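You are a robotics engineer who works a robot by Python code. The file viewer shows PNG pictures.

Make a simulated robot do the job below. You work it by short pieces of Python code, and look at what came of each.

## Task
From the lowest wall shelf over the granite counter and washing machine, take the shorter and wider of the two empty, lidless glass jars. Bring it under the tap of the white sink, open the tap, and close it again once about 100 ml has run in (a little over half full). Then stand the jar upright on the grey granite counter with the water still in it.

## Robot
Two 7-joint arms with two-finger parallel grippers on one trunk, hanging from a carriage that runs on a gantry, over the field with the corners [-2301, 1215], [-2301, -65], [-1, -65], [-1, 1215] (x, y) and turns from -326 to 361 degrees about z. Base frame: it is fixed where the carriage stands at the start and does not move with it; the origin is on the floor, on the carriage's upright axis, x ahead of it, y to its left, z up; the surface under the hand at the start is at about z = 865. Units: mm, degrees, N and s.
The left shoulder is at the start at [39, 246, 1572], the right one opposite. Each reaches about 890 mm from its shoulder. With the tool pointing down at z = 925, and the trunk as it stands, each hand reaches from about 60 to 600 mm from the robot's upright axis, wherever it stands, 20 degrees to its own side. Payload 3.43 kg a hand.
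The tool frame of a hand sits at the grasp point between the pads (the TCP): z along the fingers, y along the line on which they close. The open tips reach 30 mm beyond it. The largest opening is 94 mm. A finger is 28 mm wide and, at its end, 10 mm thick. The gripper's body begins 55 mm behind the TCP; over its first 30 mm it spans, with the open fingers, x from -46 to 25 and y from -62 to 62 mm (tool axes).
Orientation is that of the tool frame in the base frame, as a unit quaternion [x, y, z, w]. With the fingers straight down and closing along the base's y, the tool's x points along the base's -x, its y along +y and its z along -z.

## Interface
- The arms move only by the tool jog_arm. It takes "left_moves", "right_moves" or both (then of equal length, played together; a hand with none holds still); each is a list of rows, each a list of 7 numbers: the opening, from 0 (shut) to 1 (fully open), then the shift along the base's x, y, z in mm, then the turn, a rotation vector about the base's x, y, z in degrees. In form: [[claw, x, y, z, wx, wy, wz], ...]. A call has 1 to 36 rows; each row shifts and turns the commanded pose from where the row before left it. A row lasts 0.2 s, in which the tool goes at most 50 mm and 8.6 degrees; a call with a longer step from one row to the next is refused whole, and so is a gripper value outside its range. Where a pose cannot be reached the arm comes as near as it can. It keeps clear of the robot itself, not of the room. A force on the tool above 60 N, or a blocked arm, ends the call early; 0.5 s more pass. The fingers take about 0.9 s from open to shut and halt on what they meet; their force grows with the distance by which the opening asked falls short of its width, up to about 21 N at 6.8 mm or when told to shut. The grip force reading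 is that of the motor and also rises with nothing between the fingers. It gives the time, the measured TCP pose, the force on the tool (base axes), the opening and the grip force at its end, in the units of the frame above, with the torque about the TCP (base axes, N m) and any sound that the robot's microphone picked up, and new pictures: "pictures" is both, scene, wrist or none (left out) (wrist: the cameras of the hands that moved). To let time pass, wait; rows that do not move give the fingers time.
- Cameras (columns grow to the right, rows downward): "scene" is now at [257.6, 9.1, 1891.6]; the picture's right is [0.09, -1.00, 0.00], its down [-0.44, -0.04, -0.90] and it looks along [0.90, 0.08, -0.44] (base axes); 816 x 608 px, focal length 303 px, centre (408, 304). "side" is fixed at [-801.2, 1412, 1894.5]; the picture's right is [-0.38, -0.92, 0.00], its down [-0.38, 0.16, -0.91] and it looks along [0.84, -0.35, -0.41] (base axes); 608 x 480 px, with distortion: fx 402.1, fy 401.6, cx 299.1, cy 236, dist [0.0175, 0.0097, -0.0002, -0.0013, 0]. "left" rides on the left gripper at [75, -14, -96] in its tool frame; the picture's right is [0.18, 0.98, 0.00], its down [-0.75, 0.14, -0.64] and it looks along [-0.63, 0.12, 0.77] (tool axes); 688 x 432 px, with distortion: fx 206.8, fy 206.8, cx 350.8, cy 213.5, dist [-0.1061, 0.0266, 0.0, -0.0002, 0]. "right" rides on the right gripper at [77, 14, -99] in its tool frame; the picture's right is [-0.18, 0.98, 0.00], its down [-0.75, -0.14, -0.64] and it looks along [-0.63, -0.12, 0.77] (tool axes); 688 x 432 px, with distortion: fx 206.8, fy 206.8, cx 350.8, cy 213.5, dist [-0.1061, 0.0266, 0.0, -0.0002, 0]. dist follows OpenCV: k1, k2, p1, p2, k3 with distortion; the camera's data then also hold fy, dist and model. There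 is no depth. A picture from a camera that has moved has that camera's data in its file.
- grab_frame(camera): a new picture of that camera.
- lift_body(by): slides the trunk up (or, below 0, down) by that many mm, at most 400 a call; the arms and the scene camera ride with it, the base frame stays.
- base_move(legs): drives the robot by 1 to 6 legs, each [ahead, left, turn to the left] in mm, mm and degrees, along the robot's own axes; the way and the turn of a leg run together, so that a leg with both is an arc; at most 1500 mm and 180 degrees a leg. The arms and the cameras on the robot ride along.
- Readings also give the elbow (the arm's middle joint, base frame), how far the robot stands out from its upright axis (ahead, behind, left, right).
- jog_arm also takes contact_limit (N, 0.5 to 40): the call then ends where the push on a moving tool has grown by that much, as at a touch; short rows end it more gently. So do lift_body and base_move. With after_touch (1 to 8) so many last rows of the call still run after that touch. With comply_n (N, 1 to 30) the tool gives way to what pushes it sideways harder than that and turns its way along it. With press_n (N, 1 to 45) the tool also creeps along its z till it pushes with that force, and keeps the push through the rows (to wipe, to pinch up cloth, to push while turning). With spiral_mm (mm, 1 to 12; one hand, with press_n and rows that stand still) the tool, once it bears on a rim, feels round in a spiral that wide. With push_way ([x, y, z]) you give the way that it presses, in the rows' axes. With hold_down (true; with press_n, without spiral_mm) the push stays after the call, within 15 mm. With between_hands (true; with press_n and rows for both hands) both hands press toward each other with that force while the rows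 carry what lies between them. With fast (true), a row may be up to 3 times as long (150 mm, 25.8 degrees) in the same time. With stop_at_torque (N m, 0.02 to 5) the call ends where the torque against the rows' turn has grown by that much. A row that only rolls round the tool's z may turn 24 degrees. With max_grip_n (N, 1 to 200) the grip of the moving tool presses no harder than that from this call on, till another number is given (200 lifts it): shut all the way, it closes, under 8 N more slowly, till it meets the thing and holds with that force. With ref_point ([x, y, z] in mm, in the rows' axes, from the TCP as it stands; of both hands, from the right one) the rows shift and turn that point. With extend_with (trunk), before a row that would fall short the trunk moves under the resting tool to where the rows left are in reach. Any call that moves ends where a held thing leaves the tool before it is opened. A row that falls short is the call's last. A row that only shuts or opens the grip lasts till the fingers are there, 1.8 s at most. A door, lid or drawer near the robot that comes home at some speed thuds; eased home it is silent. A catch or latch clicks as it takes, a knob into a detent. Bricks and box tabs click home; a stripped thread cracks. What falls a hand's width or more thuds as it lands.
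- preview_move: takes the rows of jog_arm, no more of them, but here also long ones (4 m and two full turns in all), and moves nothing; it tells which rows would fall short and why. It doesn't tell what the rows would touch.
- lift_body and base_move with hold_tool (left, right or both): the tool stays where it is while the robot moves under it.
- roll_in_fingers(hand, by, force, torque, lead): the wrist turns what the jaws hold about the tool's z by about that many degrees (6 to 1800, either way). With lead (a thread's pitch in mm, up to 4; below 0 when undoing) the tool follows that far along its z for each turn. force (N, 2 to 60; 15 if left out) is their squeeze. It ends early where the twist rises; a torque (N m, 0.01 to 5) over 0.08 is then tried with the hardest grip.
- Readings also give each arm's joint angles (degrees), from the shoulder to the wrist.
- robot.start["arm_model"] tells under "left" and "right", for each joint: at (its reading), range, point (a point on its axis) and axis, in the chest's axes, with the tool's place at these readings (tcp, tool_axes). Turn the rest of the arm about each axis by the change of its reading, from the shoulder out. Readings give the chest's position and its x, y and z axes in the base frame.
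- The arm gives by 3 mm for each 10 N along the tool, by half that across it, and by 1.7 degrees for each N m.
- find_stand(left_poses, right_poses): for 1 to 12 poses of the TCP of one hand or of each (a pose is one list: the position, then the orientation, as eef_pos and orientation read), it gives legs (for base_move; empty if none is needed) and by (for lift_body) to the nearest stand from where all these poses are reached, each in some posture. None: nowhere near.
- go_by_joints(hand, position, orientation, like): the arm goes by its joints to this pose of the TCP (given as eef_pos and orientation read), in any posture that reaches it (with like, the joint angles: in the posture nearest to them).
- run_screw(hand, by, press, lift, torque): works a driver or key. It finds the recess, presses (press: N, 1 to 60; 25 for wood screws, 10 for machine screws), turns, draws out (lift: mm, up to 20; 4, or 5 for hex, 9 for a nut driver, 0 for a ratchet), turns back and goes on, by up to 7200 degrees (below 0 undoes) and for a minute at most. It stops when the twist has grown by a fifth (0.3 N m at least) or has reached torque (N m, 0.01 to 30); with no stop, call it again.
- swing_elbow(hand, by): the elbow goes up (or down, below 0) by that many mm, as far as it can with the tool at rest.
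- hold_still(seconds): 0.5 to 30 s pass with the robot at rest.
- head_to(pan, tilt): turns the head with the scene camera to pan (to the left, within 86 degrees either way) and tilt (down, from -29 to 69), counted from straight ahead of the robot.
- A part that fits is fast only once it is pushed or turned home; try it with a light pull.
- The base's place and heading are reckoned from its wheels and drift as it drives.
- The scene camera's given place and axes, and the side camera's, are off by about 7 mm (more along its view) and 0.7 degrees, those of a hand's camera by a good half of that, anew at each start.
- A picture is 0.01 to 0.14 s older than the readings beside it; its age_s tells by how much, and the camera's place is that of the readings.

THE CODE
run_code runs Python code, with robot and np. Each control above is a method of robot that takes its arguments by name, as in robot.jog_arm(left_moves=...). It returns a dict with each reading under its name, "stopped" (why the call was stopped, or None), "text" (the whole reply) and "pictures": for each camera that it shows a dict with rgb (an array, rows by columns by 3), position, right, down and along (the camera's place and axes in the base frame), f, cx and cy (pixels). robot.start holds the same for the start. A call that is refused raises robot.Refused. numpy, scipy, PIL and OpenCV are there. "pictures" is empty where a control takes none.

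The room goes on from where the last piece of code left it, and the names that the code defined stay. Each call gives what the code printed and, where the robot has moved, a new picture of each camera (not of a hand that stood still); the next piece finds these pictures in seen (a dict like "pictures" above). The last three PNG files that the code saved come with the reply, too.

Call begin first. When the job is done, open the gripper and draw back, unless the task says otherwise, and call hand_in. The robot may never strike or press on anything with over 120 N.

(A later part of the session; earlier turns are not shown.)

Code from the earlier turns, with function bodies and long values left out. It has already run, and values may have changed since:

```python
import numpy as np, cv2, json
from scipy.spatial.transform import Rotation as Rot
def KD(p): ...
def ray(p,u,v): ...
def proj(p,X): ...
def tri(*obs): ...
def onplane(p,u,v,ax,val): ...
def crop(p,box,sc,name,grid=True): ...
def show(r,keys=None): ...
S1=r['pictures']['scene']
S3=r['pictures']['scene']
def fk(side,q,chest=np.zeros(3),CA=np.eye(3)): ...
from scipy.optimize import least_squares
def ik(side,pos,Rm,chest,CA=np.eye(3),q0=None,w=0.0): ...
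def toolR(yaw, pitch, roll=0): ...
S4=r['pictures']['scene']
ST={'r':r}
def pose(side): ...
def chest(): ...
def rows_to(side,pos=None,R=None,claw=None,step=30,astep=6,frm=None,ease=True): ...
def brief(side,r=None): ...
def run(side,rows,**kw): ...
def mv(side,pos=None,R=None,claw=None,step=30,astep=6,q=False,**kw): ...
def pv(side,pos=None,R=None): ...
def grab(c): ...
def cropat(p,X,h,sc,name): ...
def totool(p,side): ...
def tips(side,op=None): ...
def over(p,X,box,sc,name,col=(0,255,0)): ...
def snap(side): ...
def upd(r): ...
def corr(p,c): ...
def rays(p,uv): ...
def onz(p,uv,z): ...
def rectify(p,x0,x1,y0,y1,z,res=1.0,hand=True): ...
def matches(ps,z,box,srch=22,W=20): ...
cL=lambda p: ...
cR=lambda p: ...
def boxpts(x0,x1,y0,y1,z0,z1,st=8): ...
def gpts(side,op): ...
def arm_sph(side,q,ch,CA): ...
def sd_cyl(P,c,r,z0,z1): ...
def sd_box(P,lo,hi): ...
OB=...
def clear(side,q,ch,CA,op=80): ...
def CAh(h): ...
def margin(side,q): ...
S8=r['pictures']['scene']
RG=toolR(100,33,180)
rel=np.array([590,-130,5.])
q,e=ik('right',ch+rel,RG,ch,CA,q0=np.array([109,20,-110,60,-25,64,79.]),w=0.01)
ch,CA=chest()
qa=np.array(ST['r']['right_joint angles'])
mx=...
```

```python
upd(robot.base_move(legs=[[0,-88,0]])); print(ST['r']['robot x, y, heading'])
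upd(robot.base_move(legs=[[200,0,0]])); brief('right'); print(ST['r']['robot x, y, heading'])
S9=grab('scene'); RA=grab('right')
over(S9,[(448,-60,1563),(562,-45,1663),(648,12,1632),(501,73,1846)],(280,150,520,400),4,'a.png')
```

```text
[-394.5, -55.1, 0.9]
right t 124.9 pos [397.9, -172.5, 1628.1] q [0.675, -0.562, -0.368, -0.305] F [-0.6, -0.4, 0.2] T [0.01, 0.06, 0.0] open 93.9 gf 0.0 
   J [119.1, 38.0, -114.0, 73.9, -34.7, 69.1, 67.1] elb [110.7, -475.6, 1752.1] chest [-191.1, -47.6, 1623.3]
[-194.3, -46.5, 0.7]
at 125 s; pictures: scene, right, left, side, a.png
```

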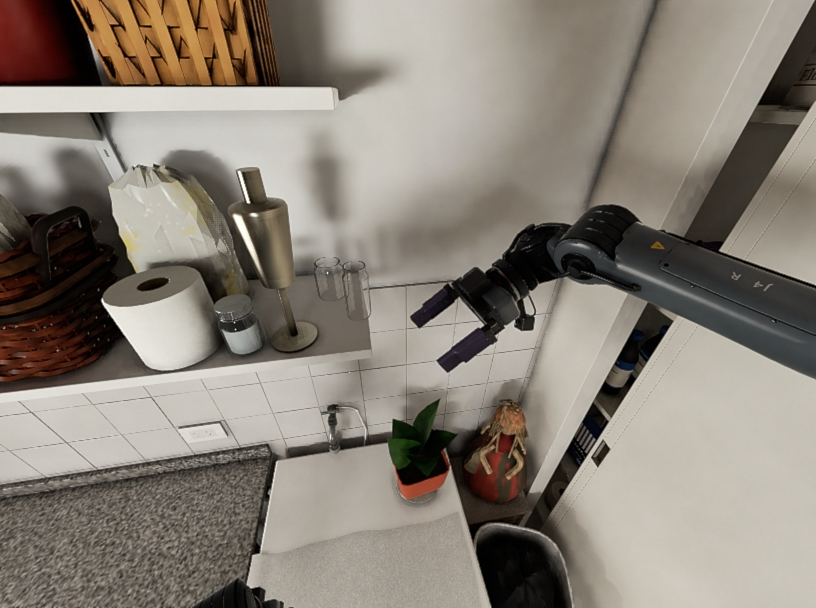

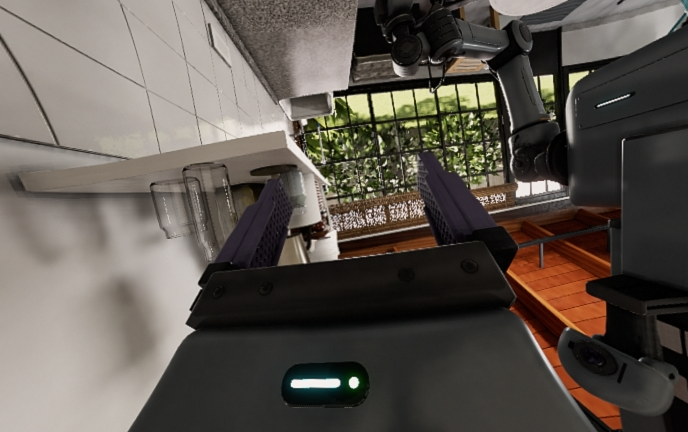

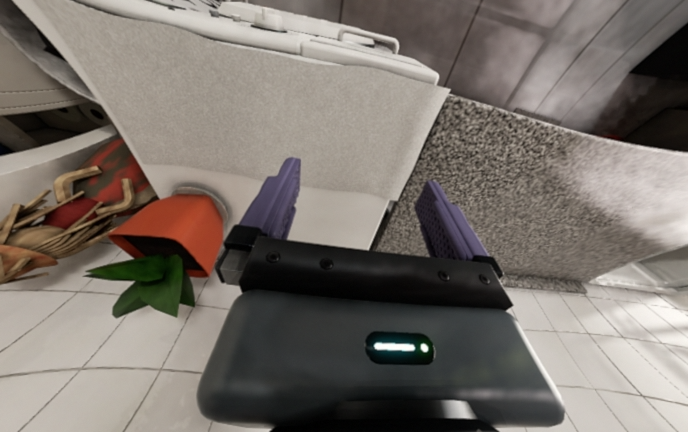

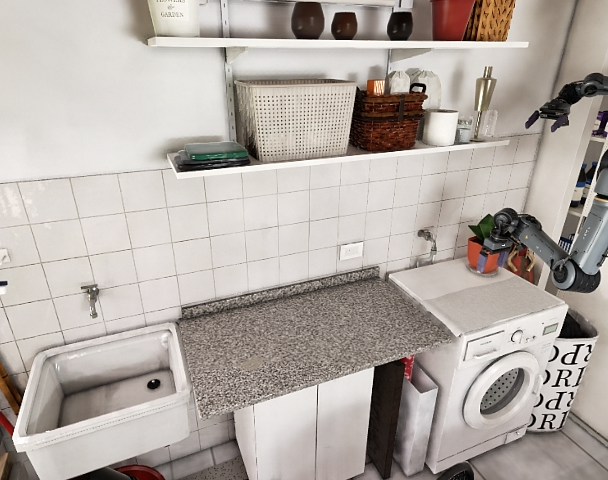

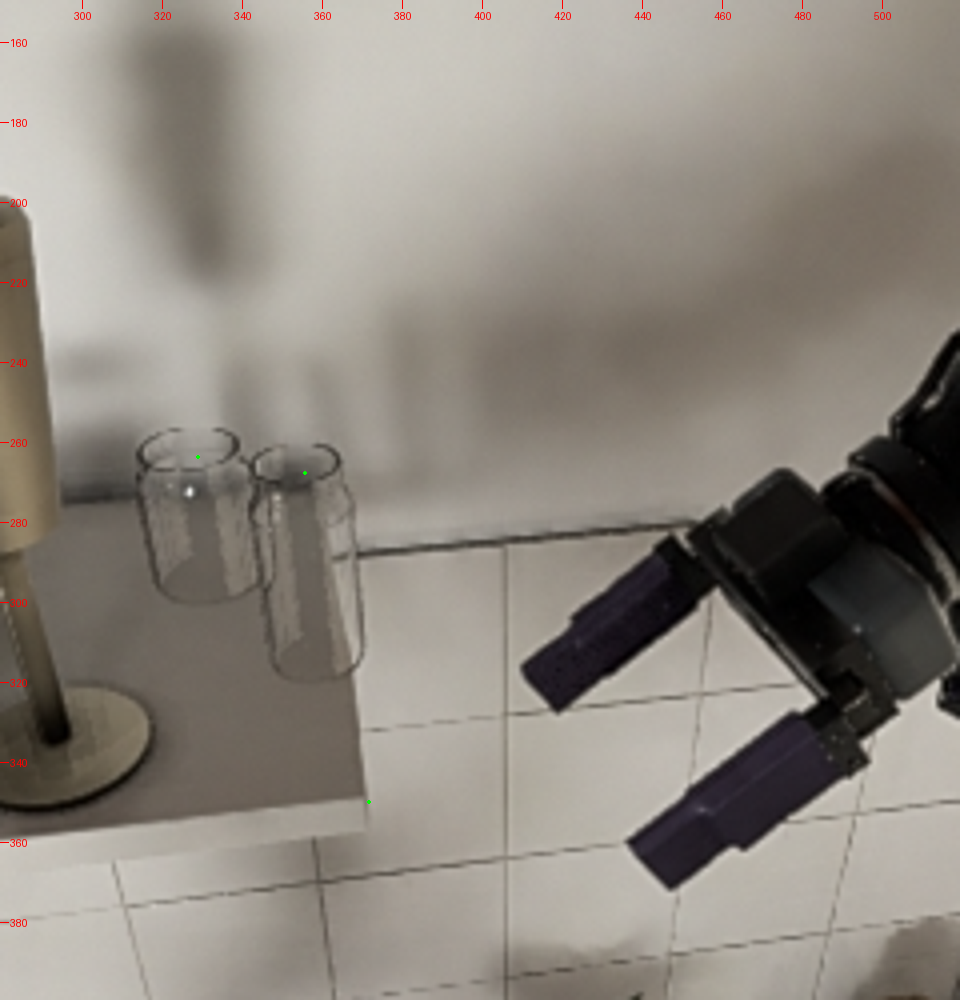

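```python
upd(robot.base_move(legs=[[186,0,0]])); brief('right'); print(ST['r']['robot x, y, heading'])
VW=[]
def view():
    upd(robot.hold_still(seconds=0.5)); p=cR(grab('right')); VW.append(p); return p
view()
mv('right',(540,-160,1680),toolR(80,45,180)); view()
mv('right',(625,-150,1680),toolR(95,45,180)); view()
mv('right',(640,-135,1620),toolR(95,33,180)); view()
for p,n in zip(VW[1:],'abc'): cropat(p,(610,-15,1610),90,5,n+'.png')
```

```text
right t 126.6 pos [581.7, -167.9, 1628.5] q [0.676, -0.562, -0.368, -0.304] F [-0.1, -0.3, 0.2] T [-0.01, -0.02, 0.05] open 93.9 gf 0.1 
   J [119.1, 38.0, -114.0, 73.9, -34.7, 69.1, 67.1] elb [292.8, -472.0, 1751.9] chest [-8.9, -43.8, 1623.8]
[-7.2, -44.2, 0.6]
  >> right joints allow a turn about the tool's z of: [100.0, -280.0]
right t 128.8 pos [540.1, -160.1, 1678.5] q [-0.594, 0.707, 0.247, 0.294] F [0.2, 0.4, 0.0] T [0.01, -0.01, 0.01] open 93.9 gf 0.1 
   J [130.8, 43.8, -108.2, 91.8, -48.1, 46.5, 85.8] elb [244.9, -499.7, 1789.2] chest [-8.1, -44.6, 1622.5]
  >> right joints allow a turn about the tool's z of: [150.0, -290.0]
right t 131.4 pos [624.5, -151.7, 1681.6] q [0.68, -0.624, -0.285, -0.258] F [0.2, 0.3, 0.4] T [0.0, 0.01, 0.02] open 93.9 gf 0.0 
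   J [126.8, 21.4, -123.6, 55.3, -43.6, 75.5, 65.3] elb [308.0, -384.6, 1802.1] chest [-8.1, -44.6, 1622.5]
  >> right joints allow a turn about the tool's z of: [140.0, -300.0]
right t 133.7 pos [639.1, -133.3, 1619.8] q [0.651, -0.594, -0.348, -0.319] F [0.2, -0.6, -0.2] T [0.0, -0.03, 0.01] open 93.9 gf 0.1 
   J [113.5, 27.9, -109.9, 59.2, -39.1, 66.8, 65.4] elb [329.6, -419.3, 1738.7] chest [-8.1, -44.6, 1622.5]
at 134 s; pictures: scene, right, left, side, a.png, b.png, c.png
```

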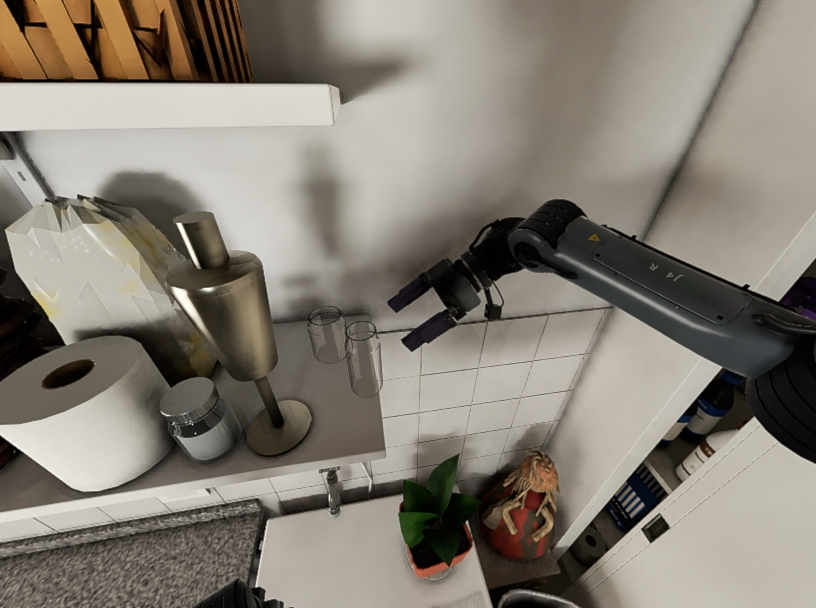

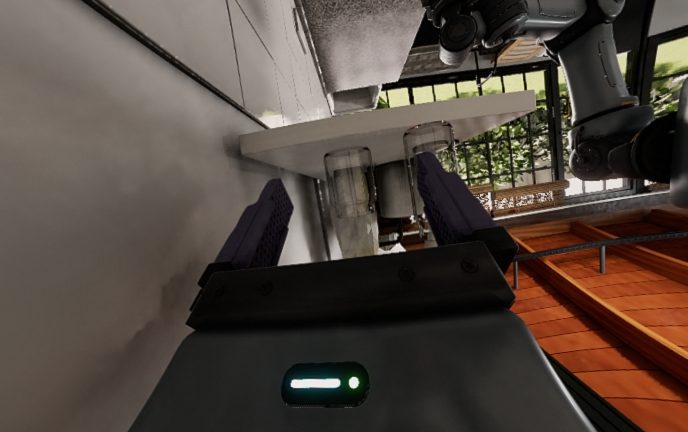

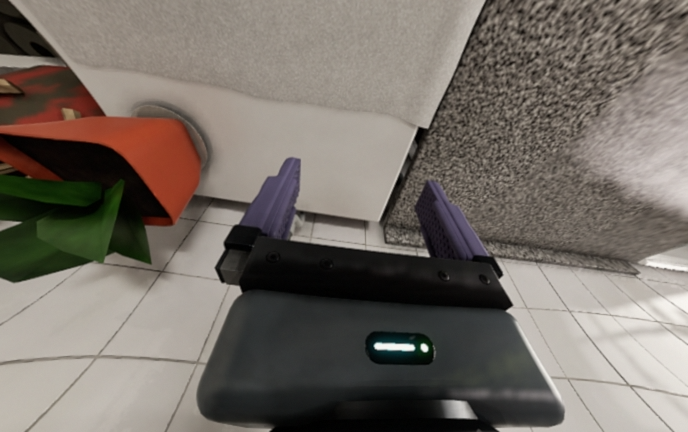

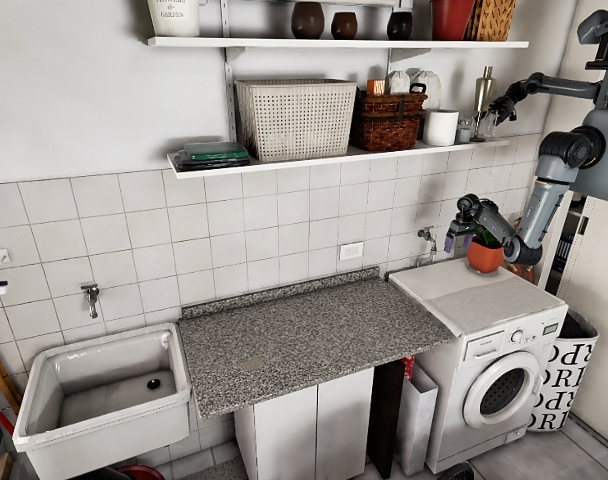

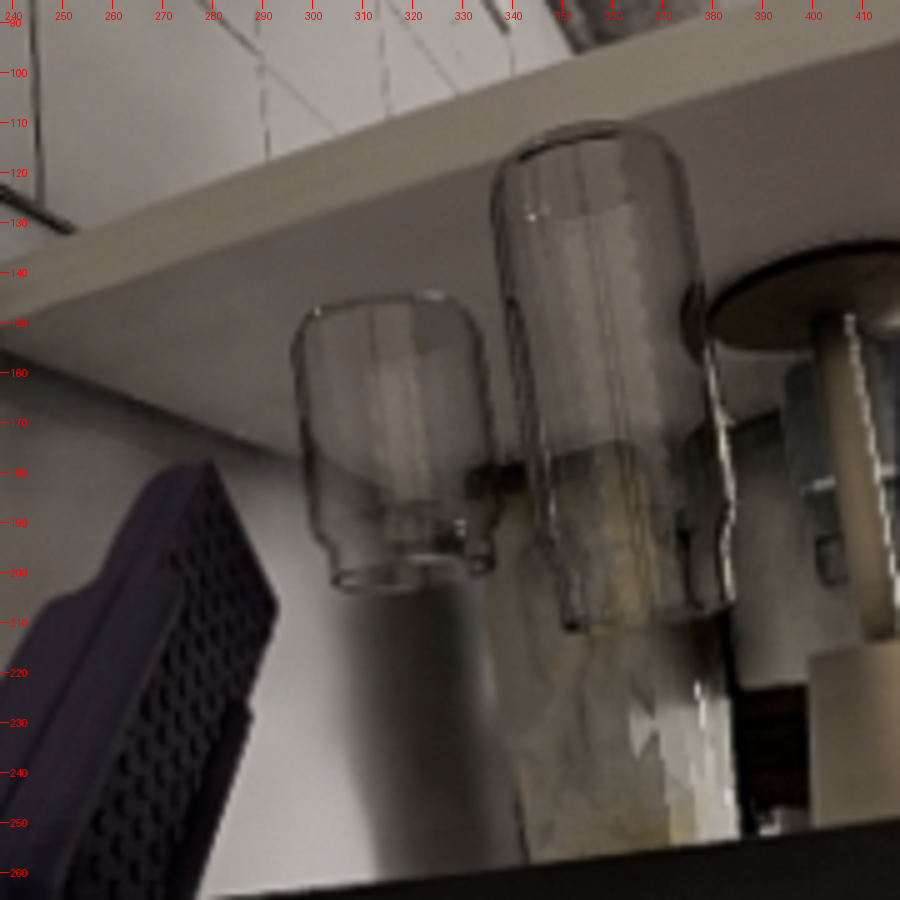

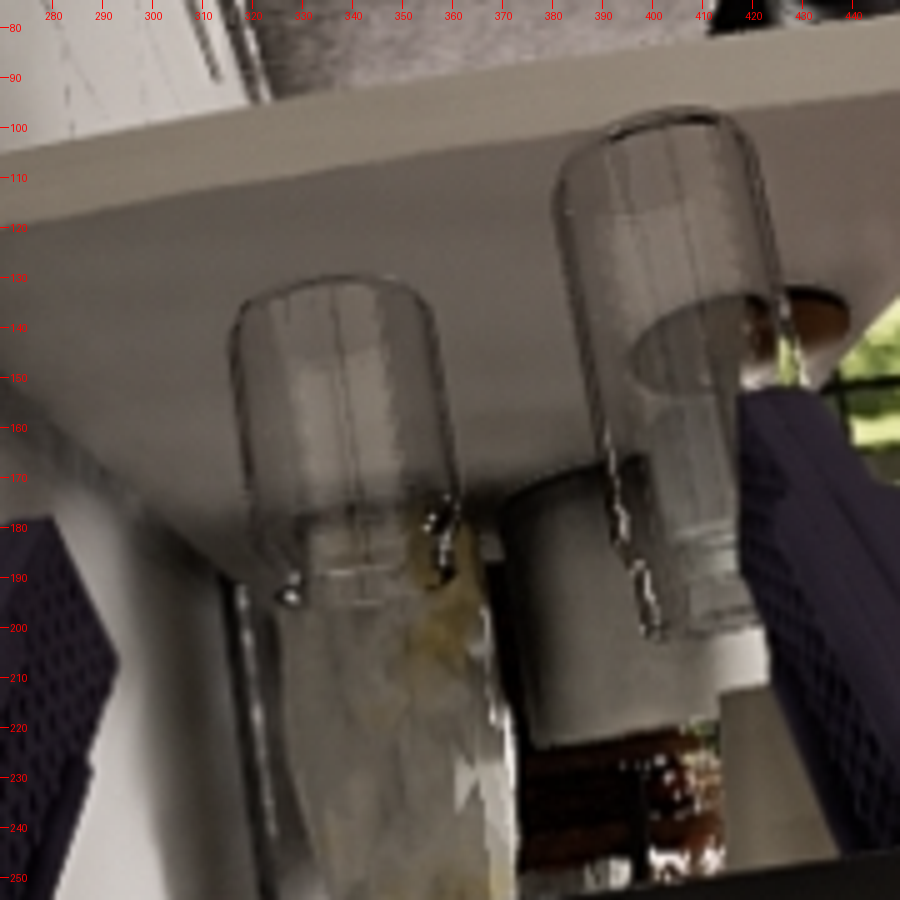

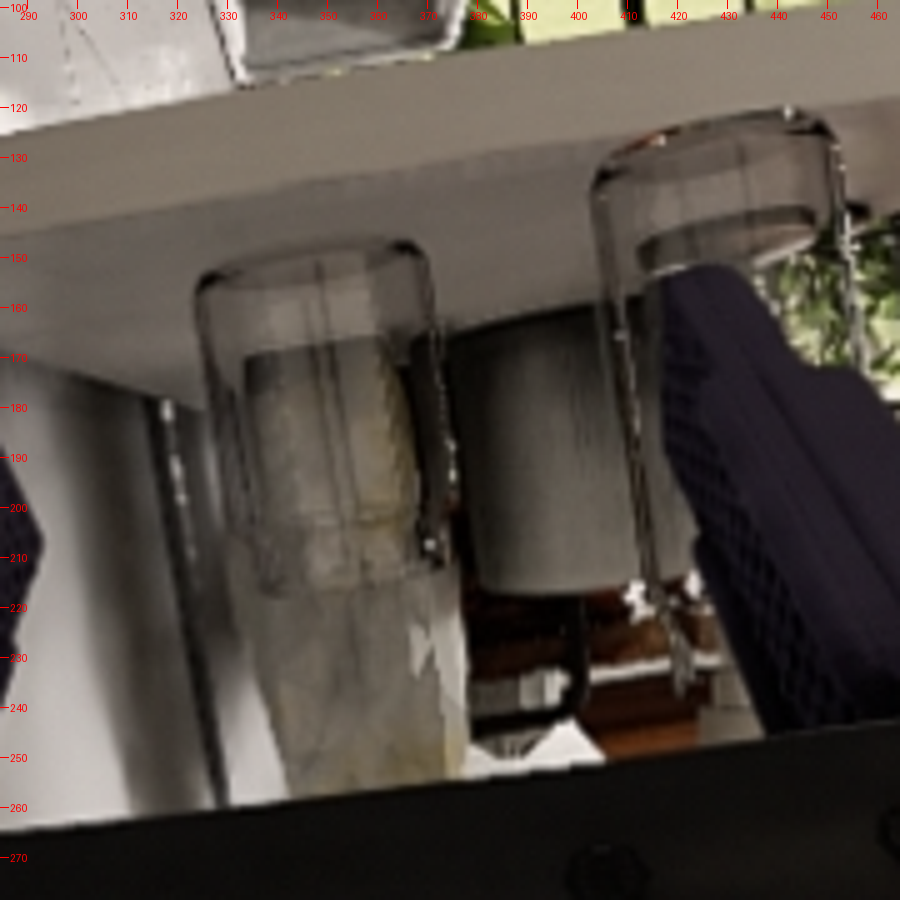

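```python
def fitcyl(obs,x0):
    def f(x):
        out=[]
        for p,u,v in obs:
            o,d=ray(p,u,v); n=np.array([-d[1],d[0]]);n/=np.linalg.norm(n); out.append(abs(n@(x[:2]-o[:2]))-x[2])
        return out
    s_=least_squares(f,x0); return s_.x.round(1),np.round(s_.fun,1)
V0,V1,V2,V3=VW
cs=fitcyl([(V1,295.7,160),(V1,297.7,180),(V1,335.3,160),(V1,337.3,178),(V2,315.3,148),(V2,318.3,172),(V2,357.7,145),(V2,361.3,170),(V3,323.3,160),(V3,327.8,190),(V3,371.7,160),(V3,375.7,192)],[648,12,29]);print(cs)
ct=fitcyl([(V1,335.3,127),(V1,342,165),(V1,376.3,127),(V1,384.7,180),(V2,380,115),(V2,388,160),(V2,422.7,112),(V2,430.3,148),(V3,402.3,140),(V3,410.3,190),(V3,453.3,130),(V3,457.7,168)],[562,-45,25]);print(ct)
def circ(c,r,z,n=40): a=np.linspace(0,2*np.pi,n); return np.stack([c[0]+r*np.cos(a),c[1]+r*np.sin(a),np.full(n,z)],1)
print('short rim',tri((V1,320,200.7),(V2,343,192),(V3,355,214)))
for p,n in [(V1,'a.png'),(V2,'b.png'),(V3,'c.png')]:
    over(p,np.r_[circ(cs[0],cs[0][2],1560),circ(cs[0],24,1632),circ(ct[0],ct[0][2],1560),[(740,-58,1560),(448,-58,1560)]],(190,50,560,260),4,n)
```

```text
(array([637.4,   8. ,  29.9]), array([ 0.5,  0.5,  0.8,  0.3,  0.5,  0.5, -0.5, -0.8, -1.3, -0.7,  0.5,
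       -0.4]))
(array([554.1, -44.6,  24.1]), array([ 0.9, -1.2,  0.1, -0.1,  0.4,  0.5, -0.4, -0.5,  0.2, -0.8,  0.6,
        0.3]))
short rim (array([ 637.6,    7.3, 1637.2]), [0.4, 0.5, 0.1])
at 134 s; pictures: a.png, b.png, c.png
```

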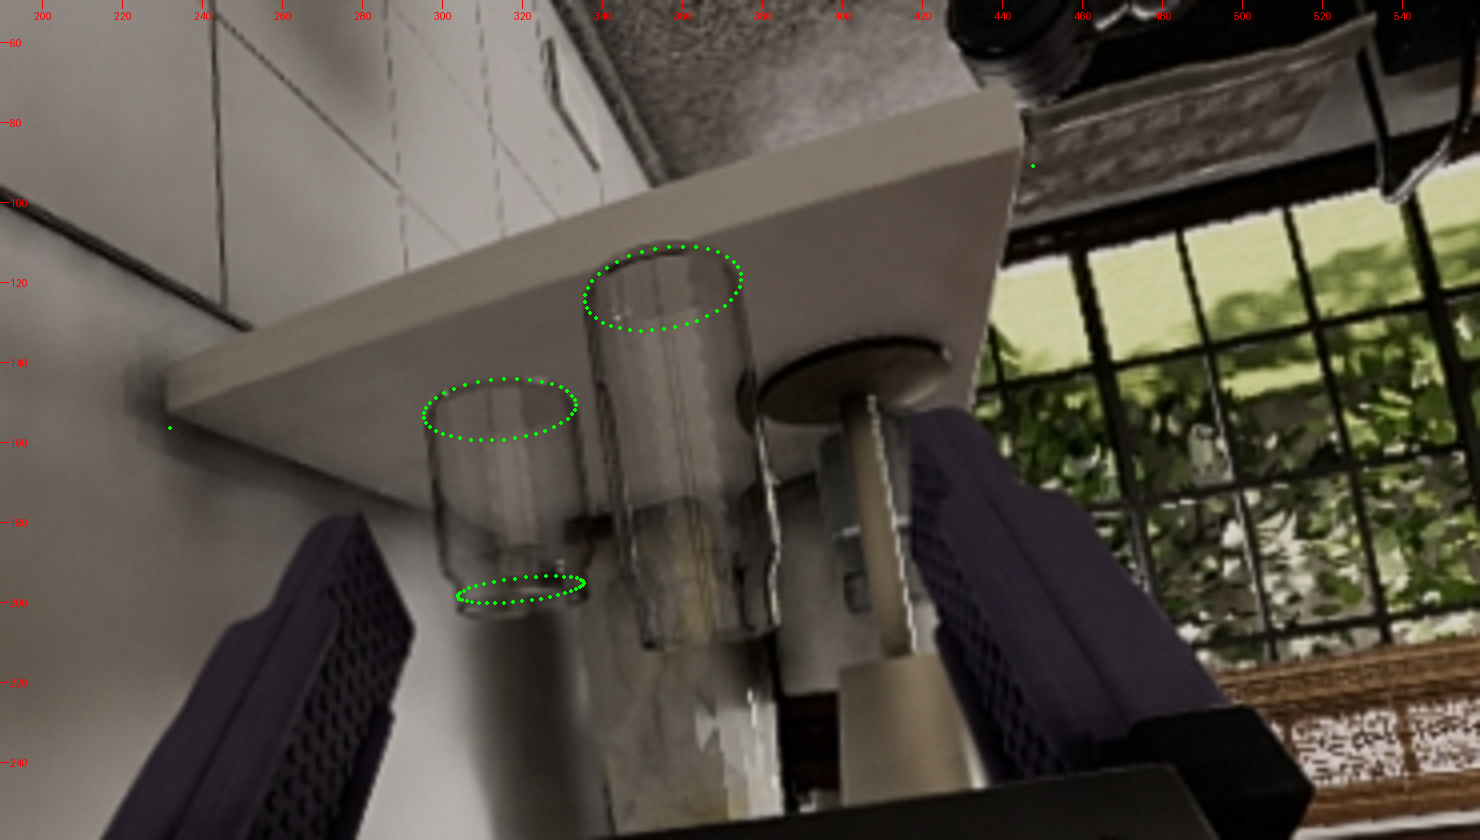

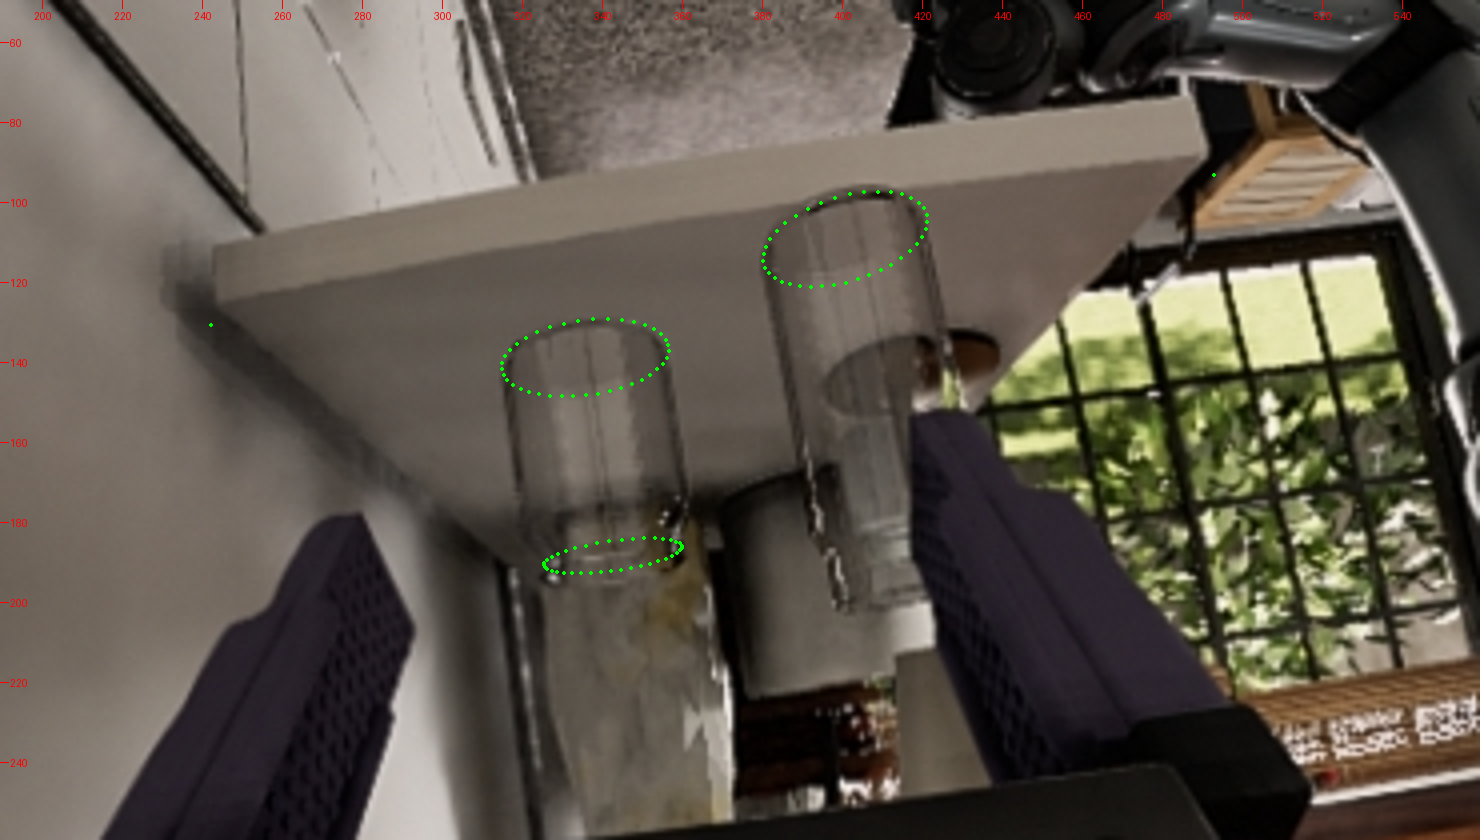

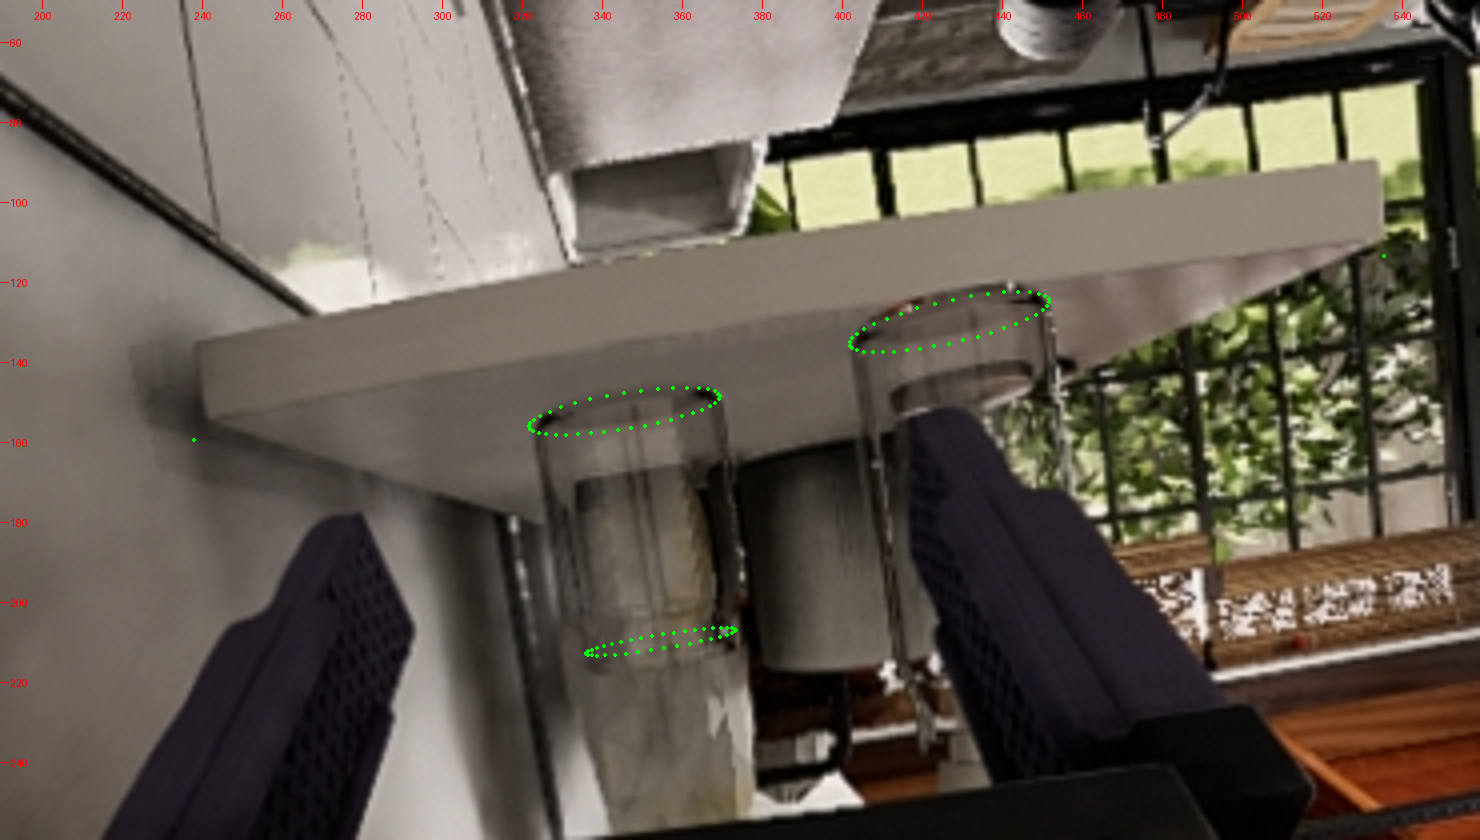

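```python
print(tri((V1,231,151),(V2,243.5,125.5),(V3,241,154.5)),tri((V1,444.5,85.5),(V2,491,88.5),(V3,535,109.5)))
print('tile top cross',tri((V1,245.5,127),(V2,251,100),(V3,244,108)))
OB['tall']=lambda P:sd_cyl(P,(554,-44.6),24.5,1555,1667)
OB['wall']=lambda P:738-P[:,0]; OB['shelf']=lambda P:sd_box(P,(445,-60,1535),(740,1300,1557))
OB['closet']=lambda P:P[:,1]+650
JC=np.array([637.5,8.0]); ch,CA=chest()
for yaw in (98,101,104):
    RG=toolR(yaw,33,180); G=np.r_[JC,1557+43.]-RG[:,2]*6+np.array([0,0,-3]); G[2]=1557+45
    hz=np.array([np.cos(np.radians(yaw)),np.sin(np.radians(yaw)),0]); qq=np.array(ST['r']['right_joint angles'])
    for d in (110,80,50,25,0):
        qq,e=ik('right',G-hz*d,RG,ch,CA,q0=qq,w=0.02); print(yaw,d,(G-hz*d).round(),qq.round(),clear('right',qq,ch,CA,op=78))
```

```text
(array([ 733.3,  -65.2, 1557.3]), [1.4, 1.3, 0.8]) (array([ 451.4,  -61.9, 1556.4]), [1.0, 0.4, 0.8])
tile top cross (array([ 741.6,  -26.1, 1497.7]), [0.4, 1.1, 1.2])
98 110 [ 654. -106. 1602.] [ 111.   22. -112.   52.  -36.   71.   65.] {'tall': 34, 'brass': 144, 'wall': 13, 'shelf': 28, 'up': 211, 'bag': 225, 'closet': 205}
98 80 [ 649.  -76. 1602.] [ 110.   20. -109.   53.  -36.   68.   66.] {'tall': 18, 'brass': 118, 'wall': 18, 'shelf': 17, 'up': 192, 'bag': 195, 'closet': 216}
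98 50 [ 645.  -46. 1602.] [ 109.   18. -107.   53.  -36.   65.   68.] {'tall': 11, 'brass': 94, 'wall': 23, 'shelf': 17, 'up': 174, 'bag': 165, 'closet': 228}
98 25 [ 642.  -22. 1602.] [ 109.   16. -106.   53.  -36.   63.   69.] {'tall': 11, 'brass': 76, 'wall': 27, 'shelf': 17, 'up': 160, 'bag': 141, 'closet': 241}
98 0 [ 638.    3. 1602.] [ 108.   13. -105.   52.  -36.   61.   71.] {'tall': 11, 'brass': 60, 'wall': 31, 'shelf': 17, 'up': 148, 'bag': 116, 'closet': 254}
101 110 [ 659. -105. 1602.] [ 110.   18. -116.   45.  -33.   77.   65.] {'tall': 39, 'brass': 148, 'wall': 0, 'shelf': 25, 'up': 210, 'bag': 223, 'closet': 226}
101 80 [ 654.  -75. 1602.] [ 110.   17. -113.   47.  -33.   74.   66.] {'tall': 22, 'brass': 122, 'wall': 6, 'shelf': 17, 'up': 191, 'bag': 193, 'closet': 234}
101 50 [ 648.  -46. 1602.] [ 109.   15. -111.   48.  -34.   71.   67.] {'tall': 14, 'brass': 97, 'wall': 12, 'shelf': 17, 'up': 173, 'bag': 163, 'closet': 244}
101 25 [ 643.  -21. 1602.] [ 109.   13. -109.   49.  -34.   68.   69.] {'tall': 13, 'brass': 77, 'wall': 18, 'shelf': 17, 'up': 159, 'bag': 138, 'closet': 255}
101 0 [ 638.    3. 1602.] [ 109.   11. -107.   49.  -34.   66.   70.] {'tall': 13, 'brass': 61, 'wall': 23, 'shelf': 17, 'up': 147, 'bag': 114, 'closet': 267}
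104 110 [ 665. -104. 1602.] [ 109.   14. -119.   39.  -28.   84.   66.] {'tall': 44, 'brass': 152, 'wall': -13, 'shelf': 22, 'up': 210, 'bag': 221, 'closet': 248}
104 80 [ 658.  -75. 1602.] [ 109.   13. -117.   41.  -29.   80.   67.] {'tall': 25, 'brass': 125, 'wall': -5, 'shelf': 17, 'up': 190, 'bag': 191, 'closet': 253}
104 50 [ 651.  -45. 1602.] [ 109.   12. -114.   43.  -30.   76.   68.] {'tall': 17, 'brass': 99, 'wall': 2, 'shelf': 17, 'up': 171, 'bag': 161, 'closet': 261}
104 25 [ 645.  -21. 1602.] [ 109.   11. -112.   44.  -31.   74.   69.] {'tall': 14, 'brass': 79, 'wall': 9, 'shelf': 17, 'up': 158, 'bag': 136, 'closet': 269}
104 0 [ 639.    3. 1602.] [ 109.    9. -110.   45.  -31.   71.   70.] {'tall': 14, 'brass': 62, 'wall': 15, 'shelf': 17, 'up': 147, 'bag': 111, 'closet': 279}
at 134 s; pictures: none, as the robot has not moved
```

```python
RG=toolR(99,33,180)
mv('right',(645,-115,1603),RG,claw=0.83,step=15,astep=3)
print(clear('right',np.array(ST['r']['right_joint angles']),*chest(),op=78))
mv('right',(644,-68,1603),RG,step=8,astep=3,contact_limit=4)
print(clear('right',np.array(ST['r']['right_joint angles']),*chest(),op=78))
V4=view(); S10=grab('scene')
t,R=pose('right')
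over(V4,np.r_[circ(JC,29.5,1558),circ(JC,24,1637),circ(ct[0],24,1558),tips('right')],(230,80,500,270),5,'a.png')
crop(S10,(290,240,520,420),5,'b.png')
```

```text
>> right joints allow a turn about the tool's z of: [150.0, -340.0]
right t 135.5 pos [645.9, -114.1, 1602.1] q [0.668, -0.57, -0.363, -0.313] F [0.4, -0.9, -0.4] T [-0.02, 0.0, -0.01] open 77.9 gf 0.1 
   J [111.0, 23.6, -111.5, 54.0, -36.6, 70.8, 63.4] elb [343.9, -392.9, 1730.8] chest [-8.1, -44.5, 1622.5]
{'tall': 35, 'brass': 149, 'wall': 19, 'shelf': 35, 'up': 218, 'bag': 232, 'closet': 194}
  >> right joints allow a turn about the tool's z of: [150.0, -340.0]
right t 138.0 pos [643.0, -68.6, 1604.2] q [0.666, -0.571, -0.366, -0.311] F [0.0, -0.2, 0.3] T [-0.03, 0.02, 0.0] open 77.9 gf 0.0 
   J [109.6, 19.4, -108.2, 52.9, -37.1, 67.6, 65.8] elb [350.8, -370.9, 1723.0] chest [-8.1, -44.6, 1622.5]
{'tall': 12, 'brass': 109, 'wall': 20, 'shelf': 18, 'up': 186, 'bag': 185, 'closet': 219}
at 139 s; pictures: scene, right, side, a.png, b.png
```

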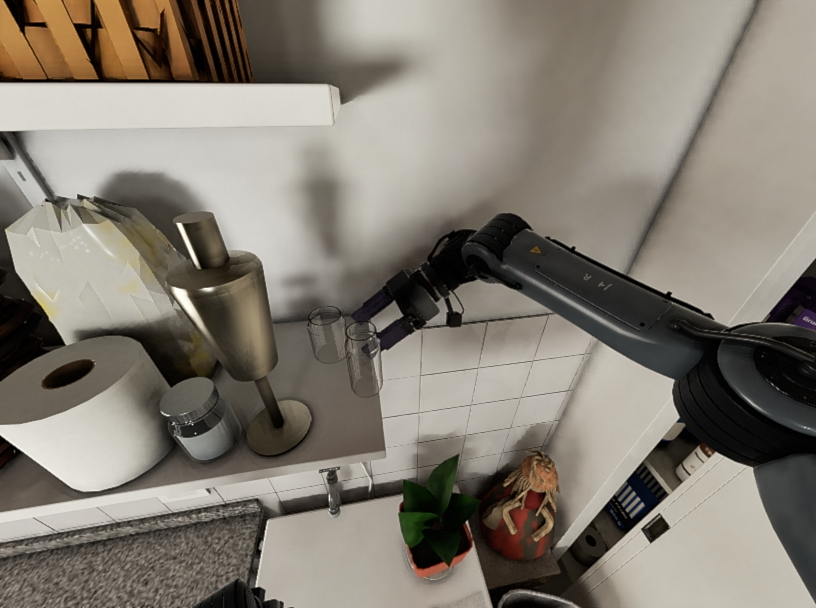

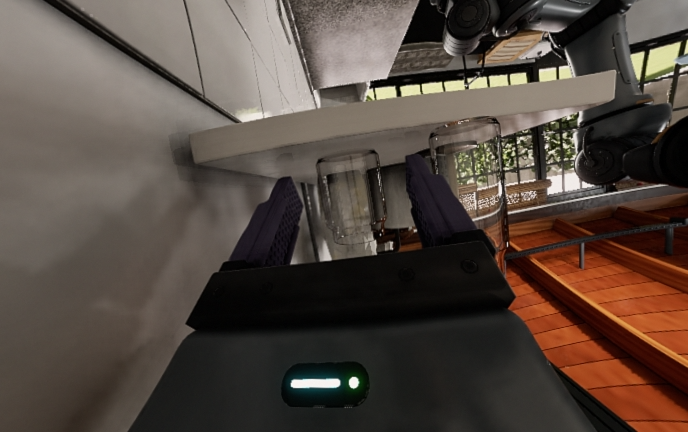

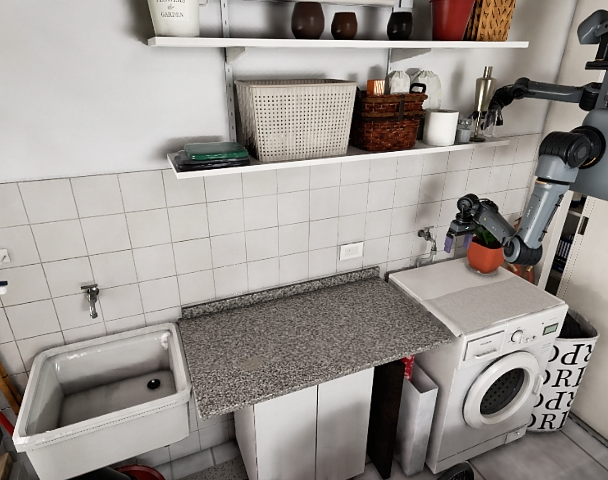

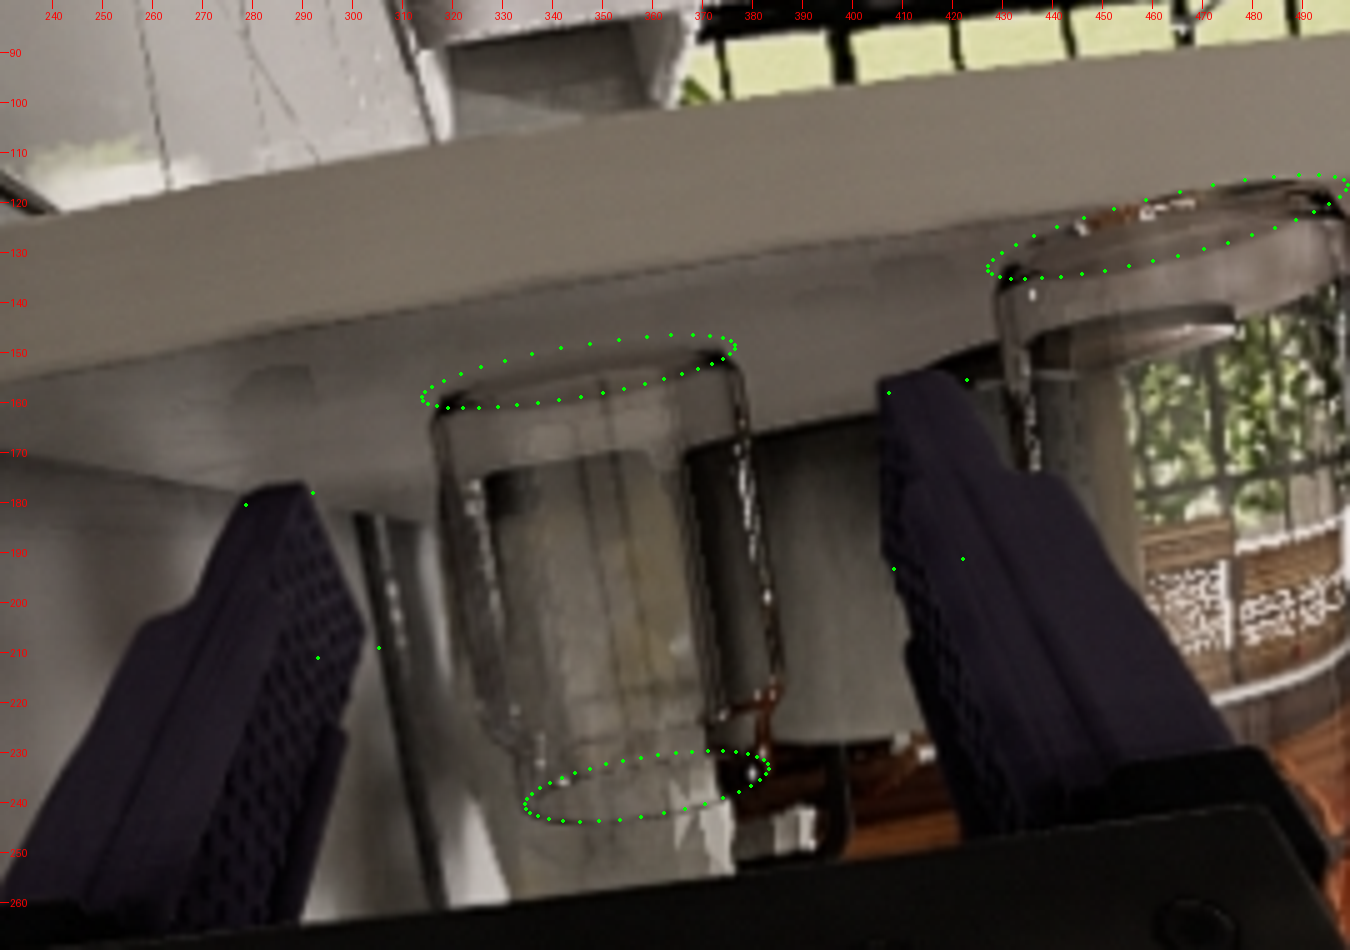

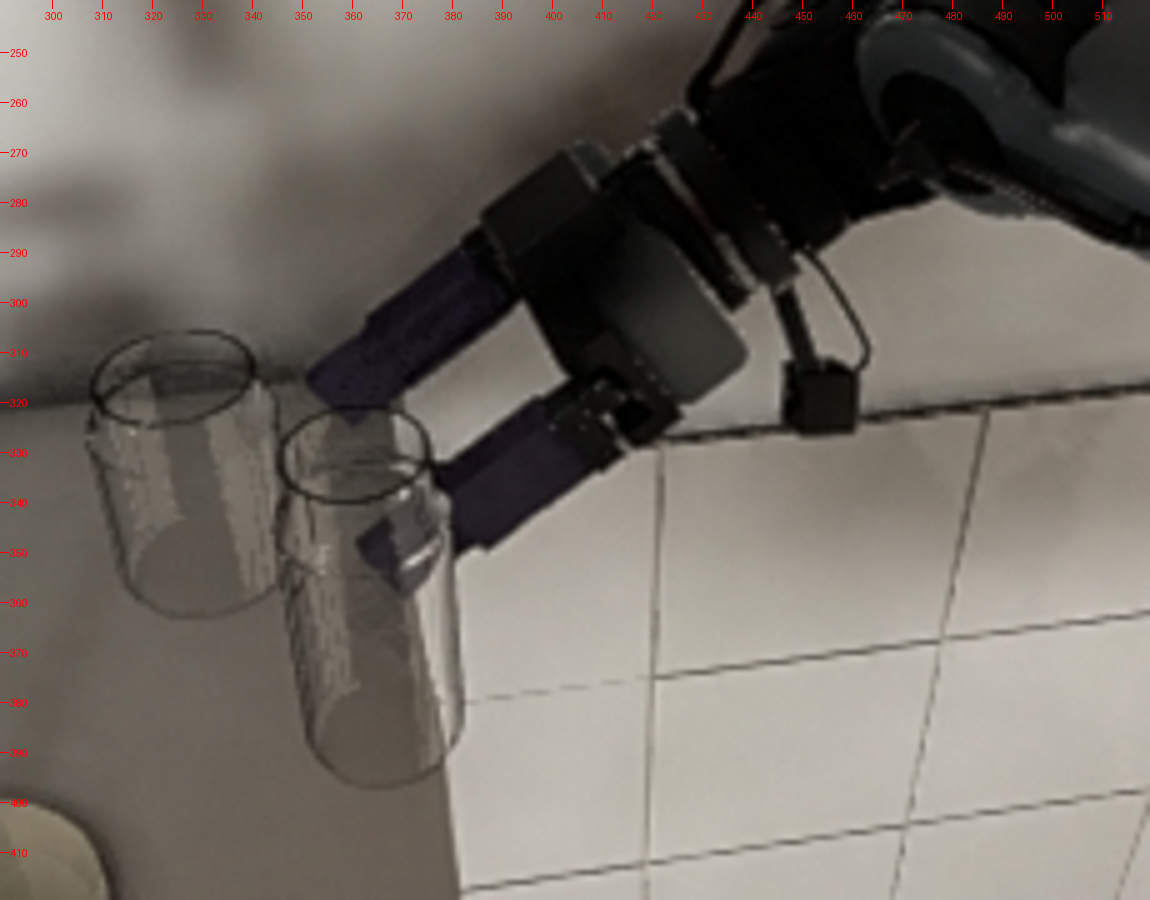

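```python
mv('right',(641.5,-30,1602),RG,step=6,astep=3,contact_limit=4)
mv('right',(638,3,1602),RG,step=6,astep=3,contact_limit=4)
print(clear('right',np.array(ST['r']['right_joint angles']),*chest(),op=78))
r=upd(robot.hold_still(seconds=5)); F0=np.array(r['right_contact_force']); T0=np.array(r['right_wrist_torque']); print(r['text'])
V5=cR(grab('right')); S10=grab('scene')
over(V5,np.r_[circ(JC,28.7,1558),circ(JC,24,1637),tips('right')],(230,80,500,270),5,'a.png')
crop(S10,(290,240,520,420),5,'b.png')
```

```text
>> right joints allow a turn about the tool's z of: [140.0, -340.0]
right t 141.0 pos [642.2, -28.8, 1601.0] q [0.669, -0.572, -0.359, -0.31] F [0.2, 0.4, -0.1] T [0.01, -0.02, -0.01] open 77.9 gf 0.1 
   J [108.7, 15.5, -106.5, 51.5, -37.1, 64.8, 67.2] elb [354.9, -345.9, 1721.0] chest [-8.1, -44.6, 1622.5]
  >> right joints allow a turn about the tool's z of: [140.0, -330.0]
right t 143.3 pos [638.4, 2.0, 1601.3] q [0.67, -0.57, -0.364, -0.307] F [0.1, 0.1, 1.4] T [0.01, 0.03, -0.01] open 77.9 gf 0.1 
   J [108.1, 12.2, -105.0, 50.1, -37.2, 63.3, 68.6] elb [360.2, -327.2, 1721.0] chest [-8.1, -44.6, 1622.5]
{'tall': 11, 'brass': 61, 'wall': 27, 'shelf': 16, 'up': 145, 'bag': 115, 'closet': 261}
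time_s: 148.3
left_eef_pos: [389.7, 178.5, 1145.4]
left_orientation: [-0.006, 0.999, 0.0, 0.043]
left_contact_force: [0.0, 0.0, 0.4]
left_mean force: [-0.01, -0.12, 0.04]
left_wrist_torque: [0.02, -0.02, -0.05]
left_opening: 93.9
left_gripper_force: 0.0
left_joint angles: [-2.9, 10.1, -20.2, 108.2, 42.6, -100.0, -20.8]
left_elbow: [40.1, 250.6, 1286.6]
right_eef_pos: [638.5, 1.7, 1601.4]
right_orientation: [0.67, -0.57, -0.363, -0.307]
right_contact_force: [0.6, 0.7, -0.9]
right_mean force: [0.06, 0.03, -0.16]
right_wrist_torque: [-0.01, 0.02, -0.01]
right_opening: 77.9
right_gripper_force: 0.0
right_joint angles: [108.1, 12.3, -105.0, 50.1, -37.2, 63.3, 68.6]
right_elbow: [360.2, -327.2, 1721.0]
trunk travel left (down, up): [-776.0, 5.0]
robot x, y, heading: [-10.4, -46.5, 1.0]
stands out: [723.0, 94.0, 362.0, 368.0]
chest position: [-8.1, -44.6, 1622.5]
chest axes: [[0.9999, 0.0161, 0.0], [-0.0161, 0.9999, 0.0], [0.0, 0.0, 1.0]]
head pan, tilt: [-10.0, 35.1]
at 148 s; pictures: scene, right, side, a.png, b.png
```

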